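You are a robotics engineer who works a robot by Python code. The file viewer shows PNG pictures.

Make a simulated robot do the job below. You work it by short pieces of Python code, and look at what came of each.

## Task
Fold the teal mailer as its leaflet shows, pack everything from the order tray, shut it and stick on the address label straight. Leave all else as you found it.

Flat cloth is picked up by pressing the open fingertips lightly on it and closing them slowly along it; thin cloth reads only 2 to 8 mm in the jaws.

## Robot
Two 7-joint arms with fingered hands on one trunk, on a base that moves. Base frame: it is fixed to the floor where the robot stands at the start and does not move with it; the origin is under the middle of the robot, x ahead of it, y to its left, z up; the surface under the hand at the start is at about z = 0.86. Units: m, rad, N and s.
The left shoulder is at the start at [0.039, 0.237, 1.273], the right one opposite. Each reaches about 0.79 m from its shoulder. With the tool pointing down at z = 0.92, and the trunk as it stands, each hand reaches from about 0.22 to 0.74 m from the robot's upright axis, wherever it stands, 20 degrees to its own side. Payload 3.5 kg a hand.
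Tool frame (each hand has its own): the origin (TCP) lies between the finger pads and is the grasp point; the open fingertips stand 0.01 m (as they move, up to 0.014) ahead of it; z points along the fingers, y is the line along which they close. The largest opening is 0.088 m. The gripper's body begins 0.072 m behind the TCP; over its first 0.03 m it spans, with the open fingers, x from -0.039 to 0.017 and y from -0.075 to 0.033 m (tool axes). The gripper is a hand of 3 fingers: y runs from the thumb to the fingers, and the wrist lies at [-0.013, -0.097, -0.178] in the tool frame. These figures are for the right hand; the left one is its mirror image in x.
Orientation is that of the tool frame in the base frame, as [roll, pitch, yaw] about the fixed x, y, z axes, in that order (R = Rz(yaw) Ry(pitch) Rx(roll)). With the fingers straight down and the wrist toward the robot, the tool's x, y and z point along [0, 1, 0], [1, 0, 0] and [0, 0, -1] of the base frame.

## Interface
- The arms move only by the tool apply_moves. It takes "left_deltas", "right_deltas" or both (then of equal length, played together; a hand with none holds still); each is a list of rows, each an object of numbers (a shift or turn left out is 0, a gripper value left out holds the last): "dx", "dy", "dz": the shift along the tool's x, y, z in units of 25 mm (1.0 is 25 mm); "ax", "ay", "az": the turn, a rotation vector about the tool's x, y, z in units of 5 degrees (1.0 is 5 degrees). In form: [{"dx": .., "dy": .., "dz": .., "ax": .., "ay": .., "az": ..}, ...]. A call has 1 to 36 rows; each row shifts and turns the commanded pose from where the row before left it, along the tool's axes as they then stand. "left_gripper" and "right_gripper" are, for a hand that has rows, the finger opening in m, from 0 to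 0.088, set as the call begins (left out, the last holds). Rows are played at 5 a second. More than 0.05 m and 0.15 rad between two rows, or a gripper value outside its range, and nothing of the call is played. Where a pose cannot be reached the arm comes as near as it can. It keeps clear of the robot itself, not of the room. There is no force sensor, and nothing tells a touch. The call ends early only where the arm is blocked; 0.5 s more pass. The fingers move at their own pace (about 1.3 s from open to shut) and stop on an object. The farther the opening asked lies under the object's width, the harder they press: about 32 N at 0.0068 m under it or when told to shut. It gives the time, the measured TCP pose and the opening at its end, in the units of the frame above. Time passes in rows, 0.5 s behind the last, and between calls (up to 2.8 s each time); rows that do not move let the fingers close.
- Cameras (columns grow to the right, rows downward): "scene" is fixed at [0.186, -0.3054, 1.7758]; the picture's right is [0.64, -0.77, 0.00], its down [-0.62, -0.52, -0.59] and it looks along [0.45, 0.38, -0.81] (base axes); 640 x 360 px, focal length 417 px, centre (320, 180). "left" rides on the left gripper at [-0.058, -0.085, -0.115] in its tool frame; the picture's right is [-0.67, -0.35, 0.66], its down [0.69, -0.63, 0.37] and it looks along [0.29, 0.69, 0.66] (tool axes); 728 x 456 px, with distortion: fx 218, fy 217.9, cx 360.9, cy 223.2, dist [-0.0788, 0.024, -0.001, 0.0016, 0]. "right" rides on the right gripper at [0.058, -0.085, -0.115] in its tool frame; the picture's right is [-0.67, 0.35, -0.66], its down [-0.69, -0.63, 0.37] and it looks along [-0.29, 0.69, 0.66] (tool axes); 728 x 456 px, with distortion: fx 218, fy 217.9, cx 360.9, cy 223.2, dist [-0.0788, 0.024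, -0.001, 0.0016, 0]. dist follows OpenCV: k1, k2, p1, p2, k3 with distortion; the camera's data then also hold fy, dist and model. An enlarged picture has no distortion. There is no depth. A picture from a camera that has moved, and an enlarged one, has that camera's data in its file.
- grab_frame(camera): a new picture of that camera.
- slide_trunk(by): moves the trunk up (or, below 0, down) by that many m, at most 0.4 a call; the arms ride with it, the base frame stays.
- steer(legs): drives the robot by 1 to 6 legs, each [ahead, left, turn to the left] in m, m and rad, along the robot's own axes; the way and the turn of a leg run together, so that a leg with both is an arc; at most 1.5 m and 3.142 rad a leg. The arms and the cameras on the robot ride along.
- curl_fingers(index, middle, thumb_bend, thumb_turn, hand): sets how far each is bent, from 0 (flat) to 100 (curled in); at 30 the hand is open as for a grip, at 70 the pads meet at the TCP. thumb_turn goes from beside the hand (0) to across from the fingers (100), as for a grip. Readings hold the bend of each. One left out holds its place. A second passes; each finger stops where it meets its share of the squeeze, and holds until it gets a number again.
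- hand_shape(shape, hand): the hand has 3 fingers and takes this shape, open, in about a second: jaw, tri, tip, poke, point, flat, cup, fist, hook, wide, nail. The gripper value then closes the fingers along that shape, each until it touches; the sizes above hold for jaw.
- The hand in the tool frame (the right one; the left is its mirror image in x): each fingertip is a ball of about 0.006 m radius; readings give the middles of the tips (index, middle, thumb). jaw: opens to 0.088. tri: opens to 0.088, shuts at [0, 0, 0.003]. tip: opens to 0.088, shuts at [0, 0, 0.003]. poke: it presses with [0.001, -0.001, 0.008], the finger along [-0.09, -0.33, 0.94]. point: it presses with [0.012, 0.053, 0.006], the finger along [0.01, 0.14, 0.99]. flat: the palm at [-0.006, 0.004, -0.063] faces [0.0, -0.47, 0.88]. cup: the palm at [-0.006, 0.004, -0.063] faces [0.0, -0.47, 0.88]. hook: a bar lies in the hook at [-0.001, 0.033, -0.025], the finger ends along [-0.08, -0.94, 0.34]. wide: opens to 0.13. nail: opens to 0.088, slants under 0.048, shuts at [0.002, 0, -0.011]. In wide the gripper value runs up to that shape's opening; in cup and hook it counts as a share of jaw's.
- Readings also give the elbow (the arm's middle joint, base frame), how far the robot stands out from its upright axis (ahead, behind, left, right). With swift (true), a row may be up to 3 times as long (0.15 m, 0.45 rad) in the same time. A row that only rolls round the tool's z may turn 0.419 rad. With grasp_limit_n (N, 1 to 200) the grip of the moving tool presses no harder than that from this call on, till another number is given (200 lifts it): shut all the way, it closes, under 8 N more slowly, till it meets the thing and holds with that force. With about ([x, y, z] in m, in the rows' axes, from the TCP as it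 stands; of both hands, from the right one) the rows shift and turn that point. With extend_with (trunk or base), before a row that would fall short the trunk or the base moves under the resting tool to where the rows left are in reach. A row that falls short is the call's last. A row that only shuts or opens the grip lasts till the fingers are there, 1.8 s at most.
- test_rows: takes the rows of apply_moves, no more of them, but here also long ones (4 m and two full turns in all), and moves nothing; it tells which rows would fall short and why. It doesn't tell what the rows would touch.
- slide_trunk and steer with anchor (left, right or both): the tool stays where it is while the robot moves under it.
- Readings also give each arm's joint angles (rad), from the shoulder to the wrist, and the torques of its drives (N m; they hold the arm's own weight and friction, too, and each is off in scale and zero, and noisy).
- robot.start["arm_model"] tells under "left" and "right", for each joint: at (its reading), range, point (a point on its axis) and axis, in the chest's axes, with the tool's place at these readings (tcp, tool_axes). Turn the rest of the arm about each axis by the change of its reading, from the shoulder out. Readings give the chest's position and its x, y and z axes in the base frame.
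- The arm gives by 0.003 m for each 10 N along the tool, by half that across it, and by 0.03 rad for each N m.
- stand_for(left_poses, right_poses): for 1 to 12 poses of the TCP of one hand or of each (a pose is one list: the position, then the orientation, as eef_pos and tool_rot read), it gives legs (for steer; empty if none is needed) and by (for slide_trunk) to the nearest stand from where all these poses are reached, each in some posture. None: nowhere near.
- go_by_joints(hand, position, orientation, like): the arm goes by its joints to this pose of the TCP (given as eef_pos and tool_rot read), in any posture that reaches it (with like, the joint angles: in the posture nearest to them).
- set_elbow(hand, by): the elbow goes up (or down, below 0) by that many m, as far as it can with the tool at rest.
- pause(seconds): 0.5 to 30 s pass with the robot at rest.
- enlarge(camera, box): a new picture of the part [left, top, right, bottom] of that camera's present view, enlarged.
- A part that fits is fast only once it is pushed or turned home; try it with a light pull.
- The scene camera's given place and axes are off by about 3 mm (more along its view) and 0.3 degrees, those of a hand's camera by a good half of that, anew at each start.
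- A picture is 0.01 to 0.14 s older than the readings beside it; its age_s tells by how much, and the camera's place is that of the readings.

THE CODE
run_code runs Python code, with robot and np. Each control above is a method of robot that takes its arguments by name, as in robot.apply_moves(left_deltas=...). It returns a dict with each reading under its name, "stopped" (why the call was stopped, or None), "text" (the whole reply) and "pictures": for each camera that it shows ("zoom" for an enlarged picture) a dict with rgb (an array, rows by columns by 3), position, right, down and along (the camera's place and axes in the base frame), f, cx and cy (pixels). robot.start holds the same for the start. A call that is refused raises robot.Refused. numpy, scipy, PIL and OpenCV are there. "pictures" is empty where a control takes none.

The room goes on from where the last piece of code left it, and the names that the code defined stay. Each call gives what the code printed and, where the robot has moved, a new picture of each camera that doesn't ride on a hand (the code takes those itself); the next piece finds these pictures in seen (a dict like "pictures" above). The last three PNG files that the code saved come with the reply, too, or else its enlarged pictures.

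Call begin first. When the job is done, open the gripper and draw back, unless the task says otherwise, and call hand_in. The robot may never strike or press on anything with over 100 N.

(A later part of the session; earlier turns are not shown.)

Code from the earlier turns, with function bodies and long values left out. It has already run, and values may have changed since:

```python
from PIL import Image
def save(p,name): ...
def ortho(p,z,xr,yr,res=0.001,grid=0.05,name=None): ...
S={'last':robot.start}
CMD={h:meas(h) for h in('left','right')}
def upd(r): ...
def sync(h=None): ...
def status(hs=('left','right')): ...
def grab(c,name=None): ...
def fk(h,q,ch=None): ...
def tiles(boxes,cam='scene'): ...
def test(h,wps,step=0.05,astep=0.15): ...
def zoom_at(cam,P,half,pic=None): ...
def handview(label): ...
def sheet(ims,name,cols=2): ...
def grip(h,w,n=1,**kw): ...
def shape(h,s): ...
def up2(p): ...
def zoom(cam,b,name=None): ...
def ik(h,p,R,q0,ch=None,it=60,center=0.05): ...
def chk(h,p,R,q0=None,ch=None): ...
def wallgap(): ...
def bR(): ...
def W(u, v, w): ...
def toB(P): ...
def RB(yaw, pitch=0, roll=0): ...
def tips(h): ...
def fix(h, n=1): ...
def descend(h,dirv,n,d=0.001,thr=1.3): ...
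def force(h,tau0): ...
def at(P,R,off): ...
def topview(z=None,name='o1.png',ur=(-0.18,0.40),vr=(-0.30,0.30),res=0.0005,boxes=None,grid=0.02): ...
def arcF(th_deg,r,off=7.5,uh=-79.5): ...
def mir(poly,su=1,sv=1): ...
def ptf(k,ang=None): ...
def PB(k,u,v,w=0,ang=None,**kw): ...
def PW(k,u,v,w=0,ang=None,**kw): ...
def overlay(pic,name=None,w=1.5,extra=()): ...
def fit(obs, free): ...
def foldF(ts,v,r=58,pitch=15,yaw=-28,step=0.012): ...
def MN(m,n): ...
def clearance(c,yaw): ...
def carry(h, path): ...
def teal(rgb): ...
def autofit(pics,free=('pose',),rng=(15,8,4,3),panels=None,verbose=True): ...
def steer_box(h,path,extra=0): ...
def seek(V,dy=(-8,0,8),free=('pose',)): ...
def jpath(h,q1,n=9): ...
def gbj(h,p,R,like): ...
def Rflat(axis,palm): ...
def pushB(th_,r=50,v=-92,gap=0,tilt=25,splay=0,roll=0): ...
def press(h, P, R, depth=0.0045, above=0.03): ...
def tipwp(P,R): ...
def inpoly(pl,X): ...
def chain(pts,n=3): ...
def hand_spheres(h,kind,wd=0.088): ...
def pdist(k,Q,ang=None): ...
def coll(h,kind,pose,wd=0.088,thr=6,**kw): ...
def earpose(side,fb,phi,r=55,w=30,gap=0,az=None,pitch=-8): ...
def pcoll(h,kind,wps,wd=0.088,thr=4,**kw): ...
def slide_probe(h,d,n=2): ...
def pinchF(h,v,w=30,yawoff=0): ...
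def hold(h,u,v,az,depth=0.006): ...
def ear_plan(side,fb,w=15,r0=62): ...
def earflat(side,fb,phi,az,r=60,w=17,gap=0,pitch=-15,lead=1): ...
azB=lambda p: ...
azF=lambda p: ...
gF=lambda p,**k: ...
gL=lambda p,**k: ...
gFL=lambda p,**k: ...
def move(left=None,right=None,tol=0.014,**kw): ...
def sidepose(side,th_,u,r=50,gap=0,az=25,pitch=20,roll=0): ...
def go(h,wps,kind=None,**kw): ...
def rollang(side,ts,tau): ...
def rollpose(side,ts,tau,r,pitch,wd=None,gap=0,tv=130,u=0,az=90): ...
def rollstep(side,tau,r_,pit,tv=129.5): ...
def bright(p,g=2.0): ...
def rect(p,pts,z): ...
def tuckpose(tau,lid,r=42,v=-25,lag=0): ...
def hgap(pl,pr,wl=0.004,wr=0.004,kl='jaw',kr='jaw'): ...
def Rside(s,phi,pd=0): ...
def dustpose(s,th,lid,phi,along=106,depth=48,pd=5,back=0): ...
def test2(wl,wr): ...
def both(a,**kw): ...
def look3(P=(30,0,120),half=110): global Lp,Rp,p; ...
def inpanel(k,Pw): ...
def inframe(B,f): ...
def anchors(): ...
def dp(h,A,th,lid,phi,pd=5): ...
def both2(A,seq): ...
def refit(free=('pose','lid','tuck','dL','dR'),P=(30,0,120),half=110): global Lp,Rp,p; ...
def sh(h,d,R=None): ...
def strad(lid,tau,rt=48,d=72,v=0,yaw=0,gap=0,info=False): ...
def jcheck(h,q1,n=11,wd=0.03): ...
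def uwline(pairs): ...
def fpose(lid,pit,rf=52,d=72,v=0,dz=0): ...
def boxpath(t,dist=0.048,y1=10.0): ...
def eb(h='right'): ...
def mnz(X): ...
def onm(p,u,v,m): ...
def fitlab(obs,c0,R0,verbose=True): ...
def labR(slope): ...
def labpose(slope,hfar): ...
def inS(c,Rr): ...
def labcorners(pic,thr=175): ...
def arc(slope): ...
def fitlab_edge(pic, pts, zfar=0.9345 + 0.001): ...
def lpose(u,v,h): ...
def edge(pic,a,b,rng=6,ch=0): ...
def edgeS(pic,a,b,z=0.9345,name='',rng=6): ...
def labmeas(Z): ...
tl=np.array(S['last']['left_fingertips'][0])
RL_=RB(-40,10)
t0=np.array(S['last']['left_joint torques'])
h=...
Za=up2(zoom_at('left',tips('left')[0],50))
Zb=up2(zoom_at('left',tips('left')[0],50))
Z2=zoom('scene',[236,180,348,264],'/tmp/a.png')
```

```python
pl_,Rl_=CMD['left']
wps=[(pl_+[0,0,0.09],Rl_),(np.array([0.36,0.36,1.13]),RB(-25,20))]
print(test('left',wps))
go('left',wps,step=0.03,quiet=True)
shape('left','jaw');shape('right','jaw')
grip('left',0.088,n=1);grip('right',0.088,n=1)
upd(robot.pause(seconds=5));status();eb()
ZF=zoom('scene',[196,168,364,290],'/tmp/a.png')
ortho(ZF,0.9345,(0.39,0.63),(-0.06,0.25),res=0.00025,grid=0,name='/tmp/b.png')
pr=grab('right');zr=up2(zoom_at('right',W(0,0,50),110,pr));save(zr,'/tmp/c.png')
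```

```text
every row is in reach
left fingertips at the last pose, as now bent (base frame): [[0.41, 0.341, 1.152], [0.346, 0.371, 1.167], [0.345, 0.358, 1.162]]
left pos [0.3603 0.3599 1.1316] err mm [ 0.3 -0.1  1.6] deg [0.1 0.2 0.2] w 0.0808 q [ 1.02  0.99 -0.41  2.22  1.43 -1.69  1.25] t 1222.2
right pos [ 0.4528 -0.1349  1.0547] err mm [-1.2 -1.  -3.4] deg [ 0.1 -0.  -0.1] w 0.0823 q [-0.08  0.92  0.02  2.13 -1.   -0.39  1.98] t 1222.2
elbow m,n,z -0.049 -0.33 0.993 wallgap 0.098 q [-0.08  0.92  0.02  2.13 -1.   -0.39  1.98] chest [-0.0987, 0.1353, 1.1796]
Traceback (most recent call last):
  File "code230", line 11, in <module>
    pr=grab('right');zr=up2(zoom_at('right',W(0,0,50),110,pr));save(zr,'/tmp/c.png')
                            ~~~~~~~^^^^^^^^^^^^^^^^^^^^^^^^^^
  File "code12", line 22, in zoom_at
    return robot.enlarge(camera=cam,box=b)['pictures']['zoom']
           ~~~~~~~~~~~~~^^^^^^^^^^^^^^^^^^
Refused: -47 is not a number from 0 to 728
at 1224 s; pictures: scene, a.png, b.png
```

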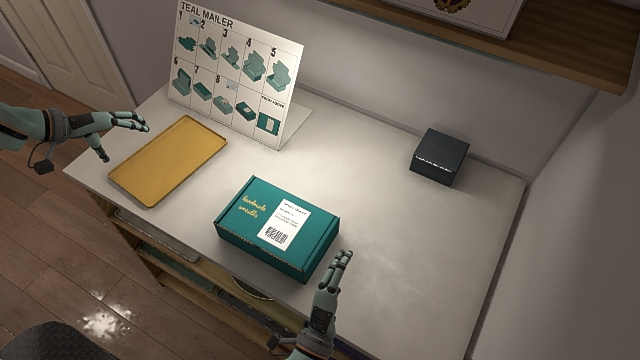

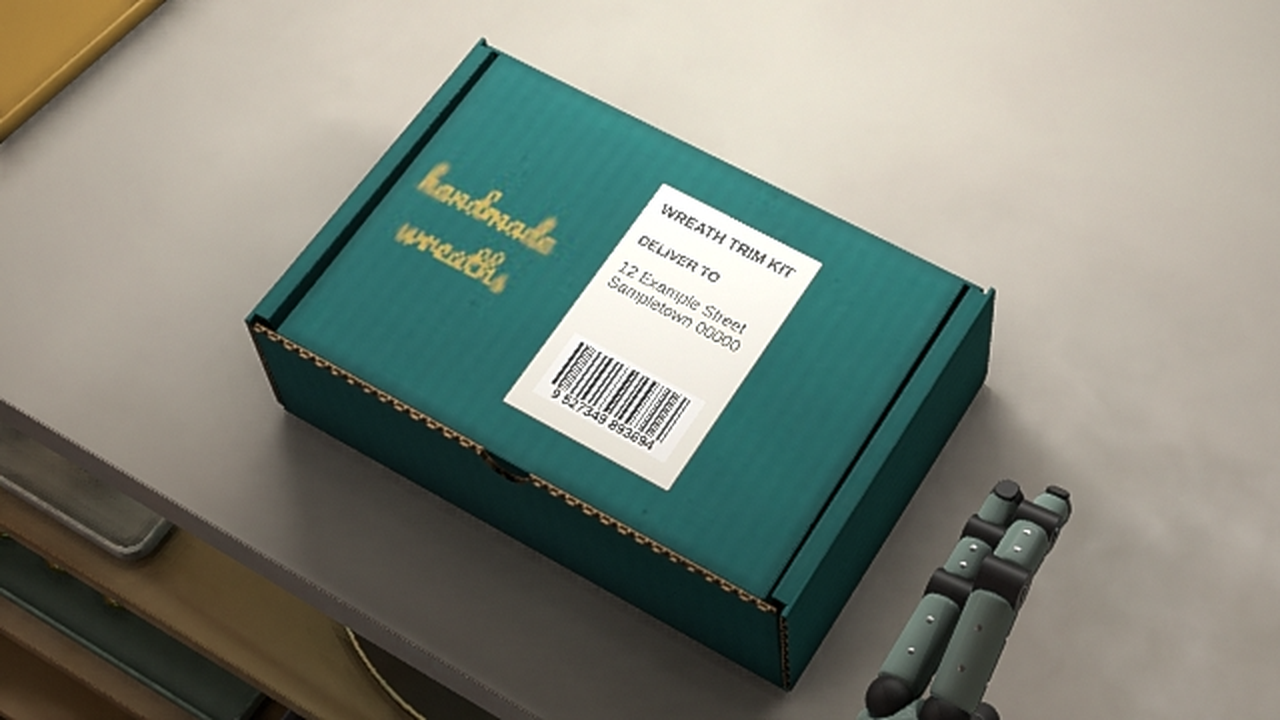

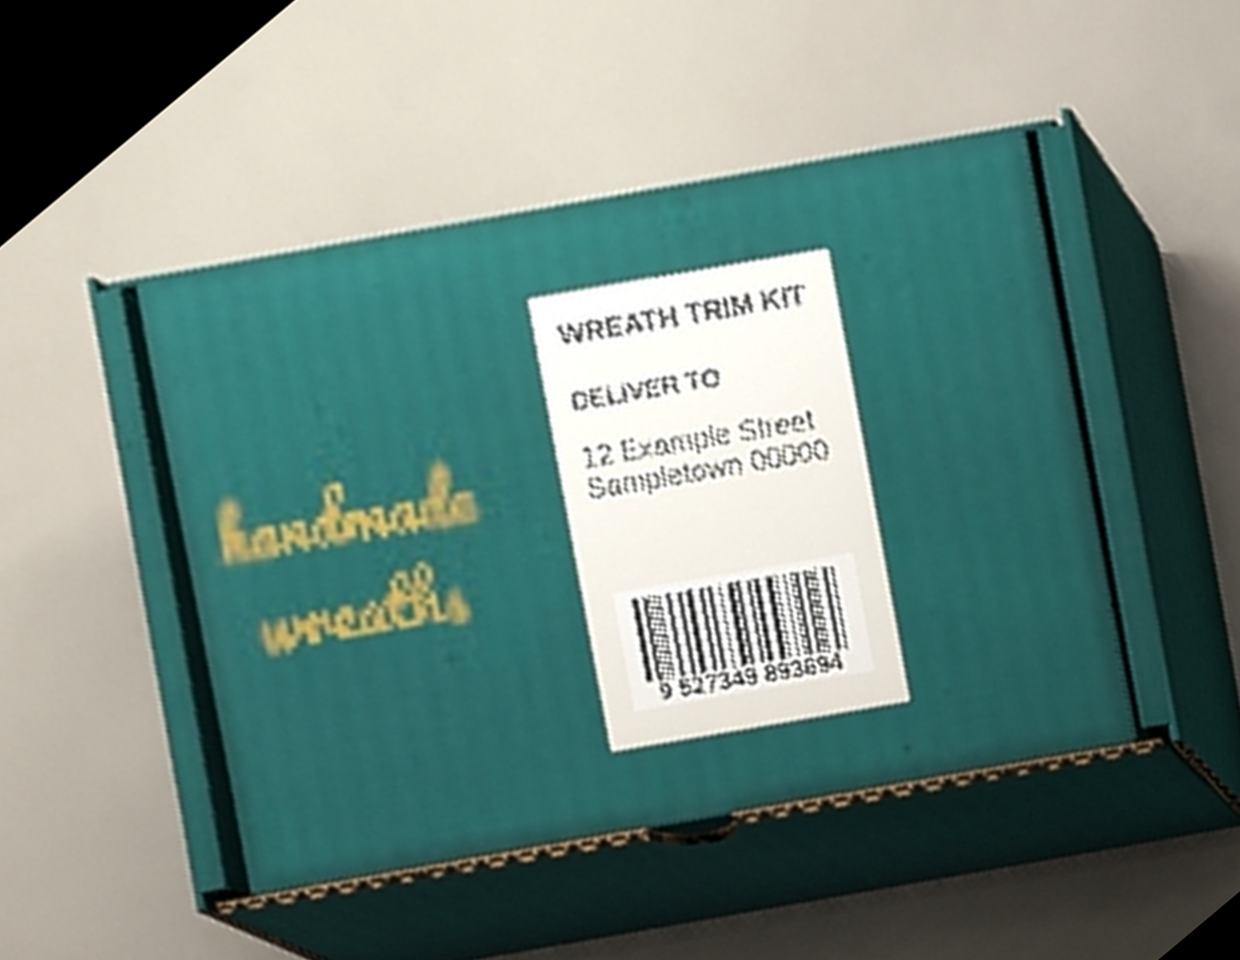

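```python
pr_,Rr_=CMD['right']
move(right=[(pr_+[0,0,0.05],Rr_)],step=0.02,quiet=True);eb()
r=upd(robot.steer(legs=[[-0.15,0,0]]));print(r['stopped'],r['robot x, y, heading']);sync('left');sync('right')
upd(robot.pause(seconds=10));status()
ps=grab('scene')
im=np.vstack([robot.start['pictures']['scene']['rgb'],ps['rgb']])
Image.fromarray(im).resize((1280,1440),Image.LANCZOS).save('/tmp/a.png')
pr=grab('right');Image.fromarray(pr['rgb']).resize((1456,912),Image.LANCZOS).save('/tmp/b.png')
Z2=zoom('scene',[236,180,348,264],'/tmp/c.png');labmeas(Z2)
```

```text
elbow m,n,z -0.032 -0.361 1.044 wallgap 0.067 q [-0.05  1.12  0.04  2.21 -0.67 -0.54  1.91] chest [-0.0984, 0.1353, 1.1792]
None [-0.2478, 0.1058, 0.171]
left pos [0.2158 0.3334 1.1299] err mm [ 2.5  0.3 -1.8] deg [-0.   0.1 -0.1] w 0.0808 q [ 1.02  0.99 -0.41  2.22  1.43 -1.69  1.25] t 1239.1
right pos [ 0.3082 -0.1588  1.1065] err mm [ 2.5  0.4 -1.4] deg [0.  0.1 0.2] w 0.0823 q [-0.05  1.12  0.04  2.21 -0.68 -0.54  1.91] t 1239.1
label far mid 56.9 -22.8 angle -0.4
label right mid -6.2 -58.4 angle 0.15
lid back mid 78.7 -61.0 angle -0.23
at 1241 s; pictures: scene, a.png, b.png, c.png
```

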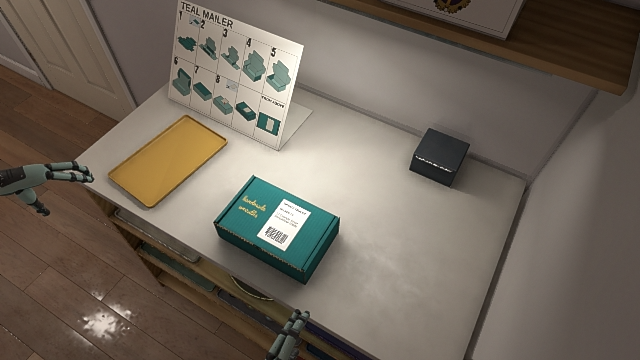

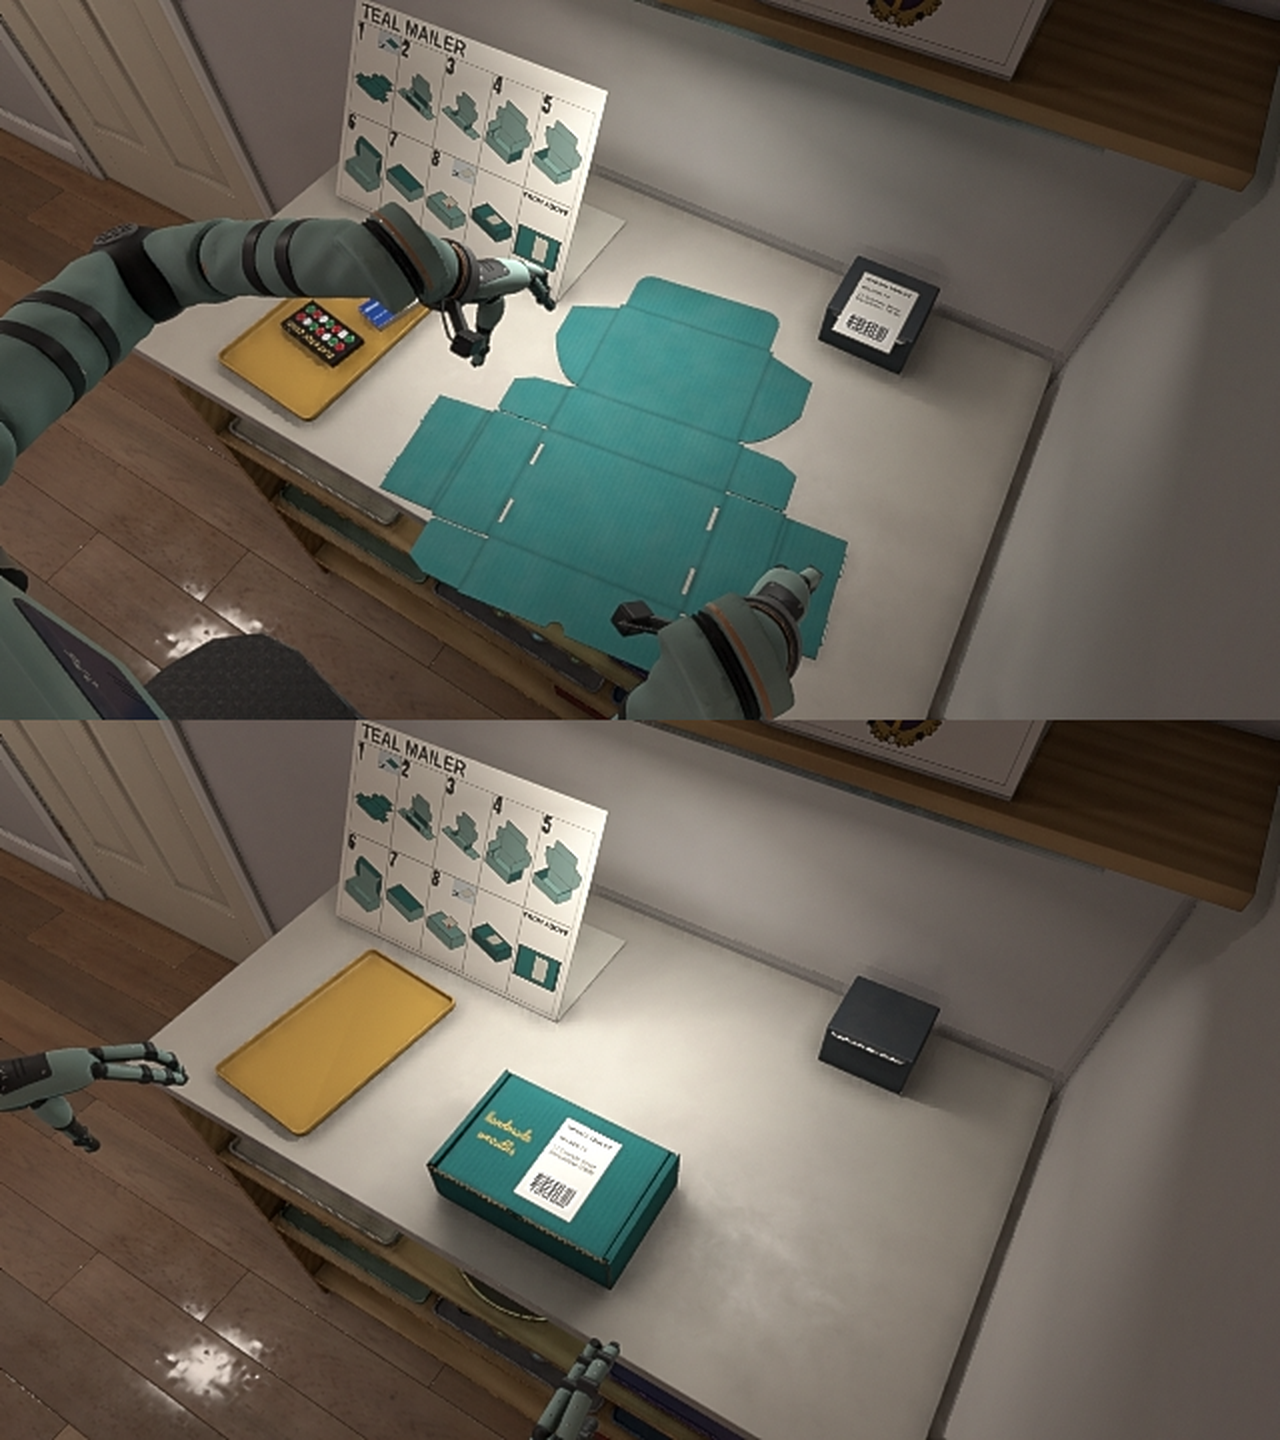

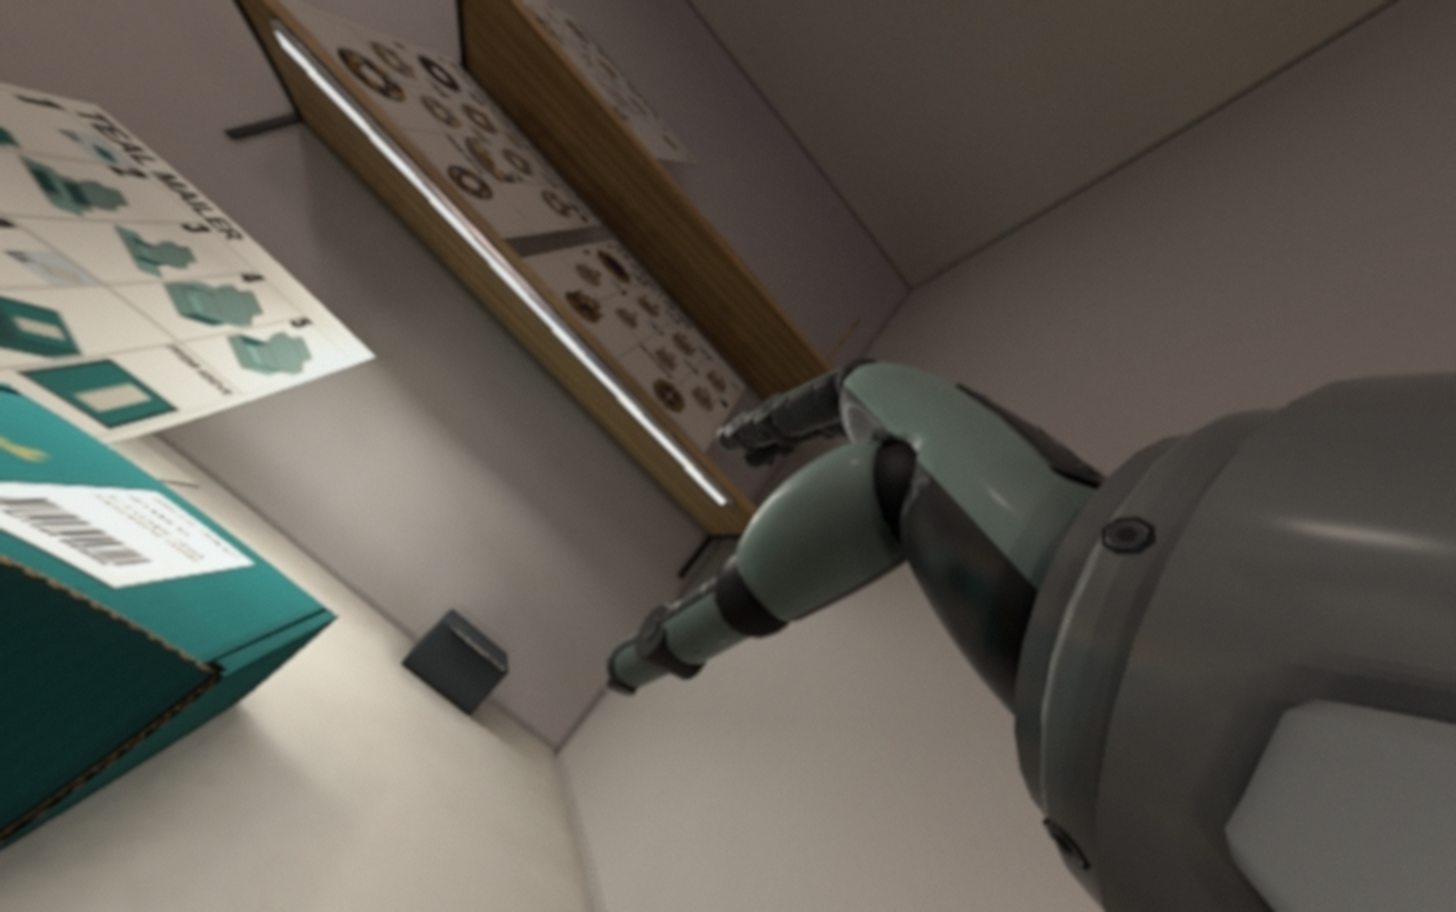

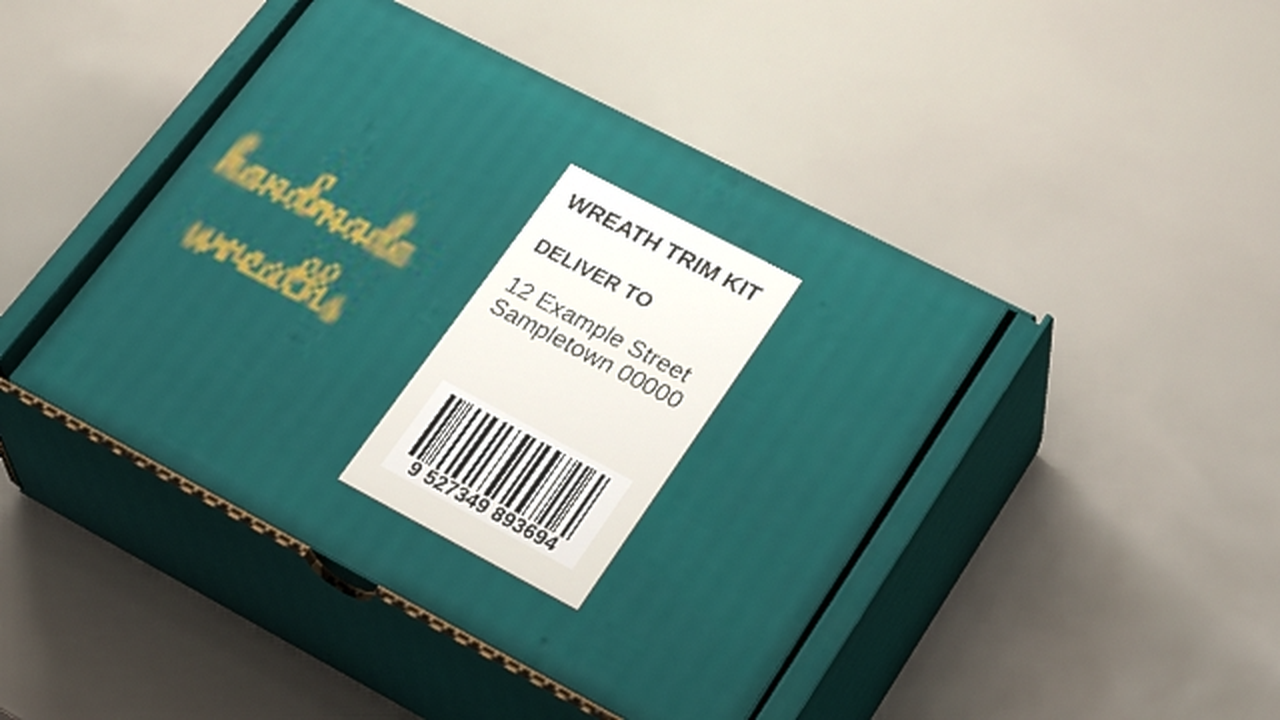

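Request:
hand_in()

```text
Handed in.
```

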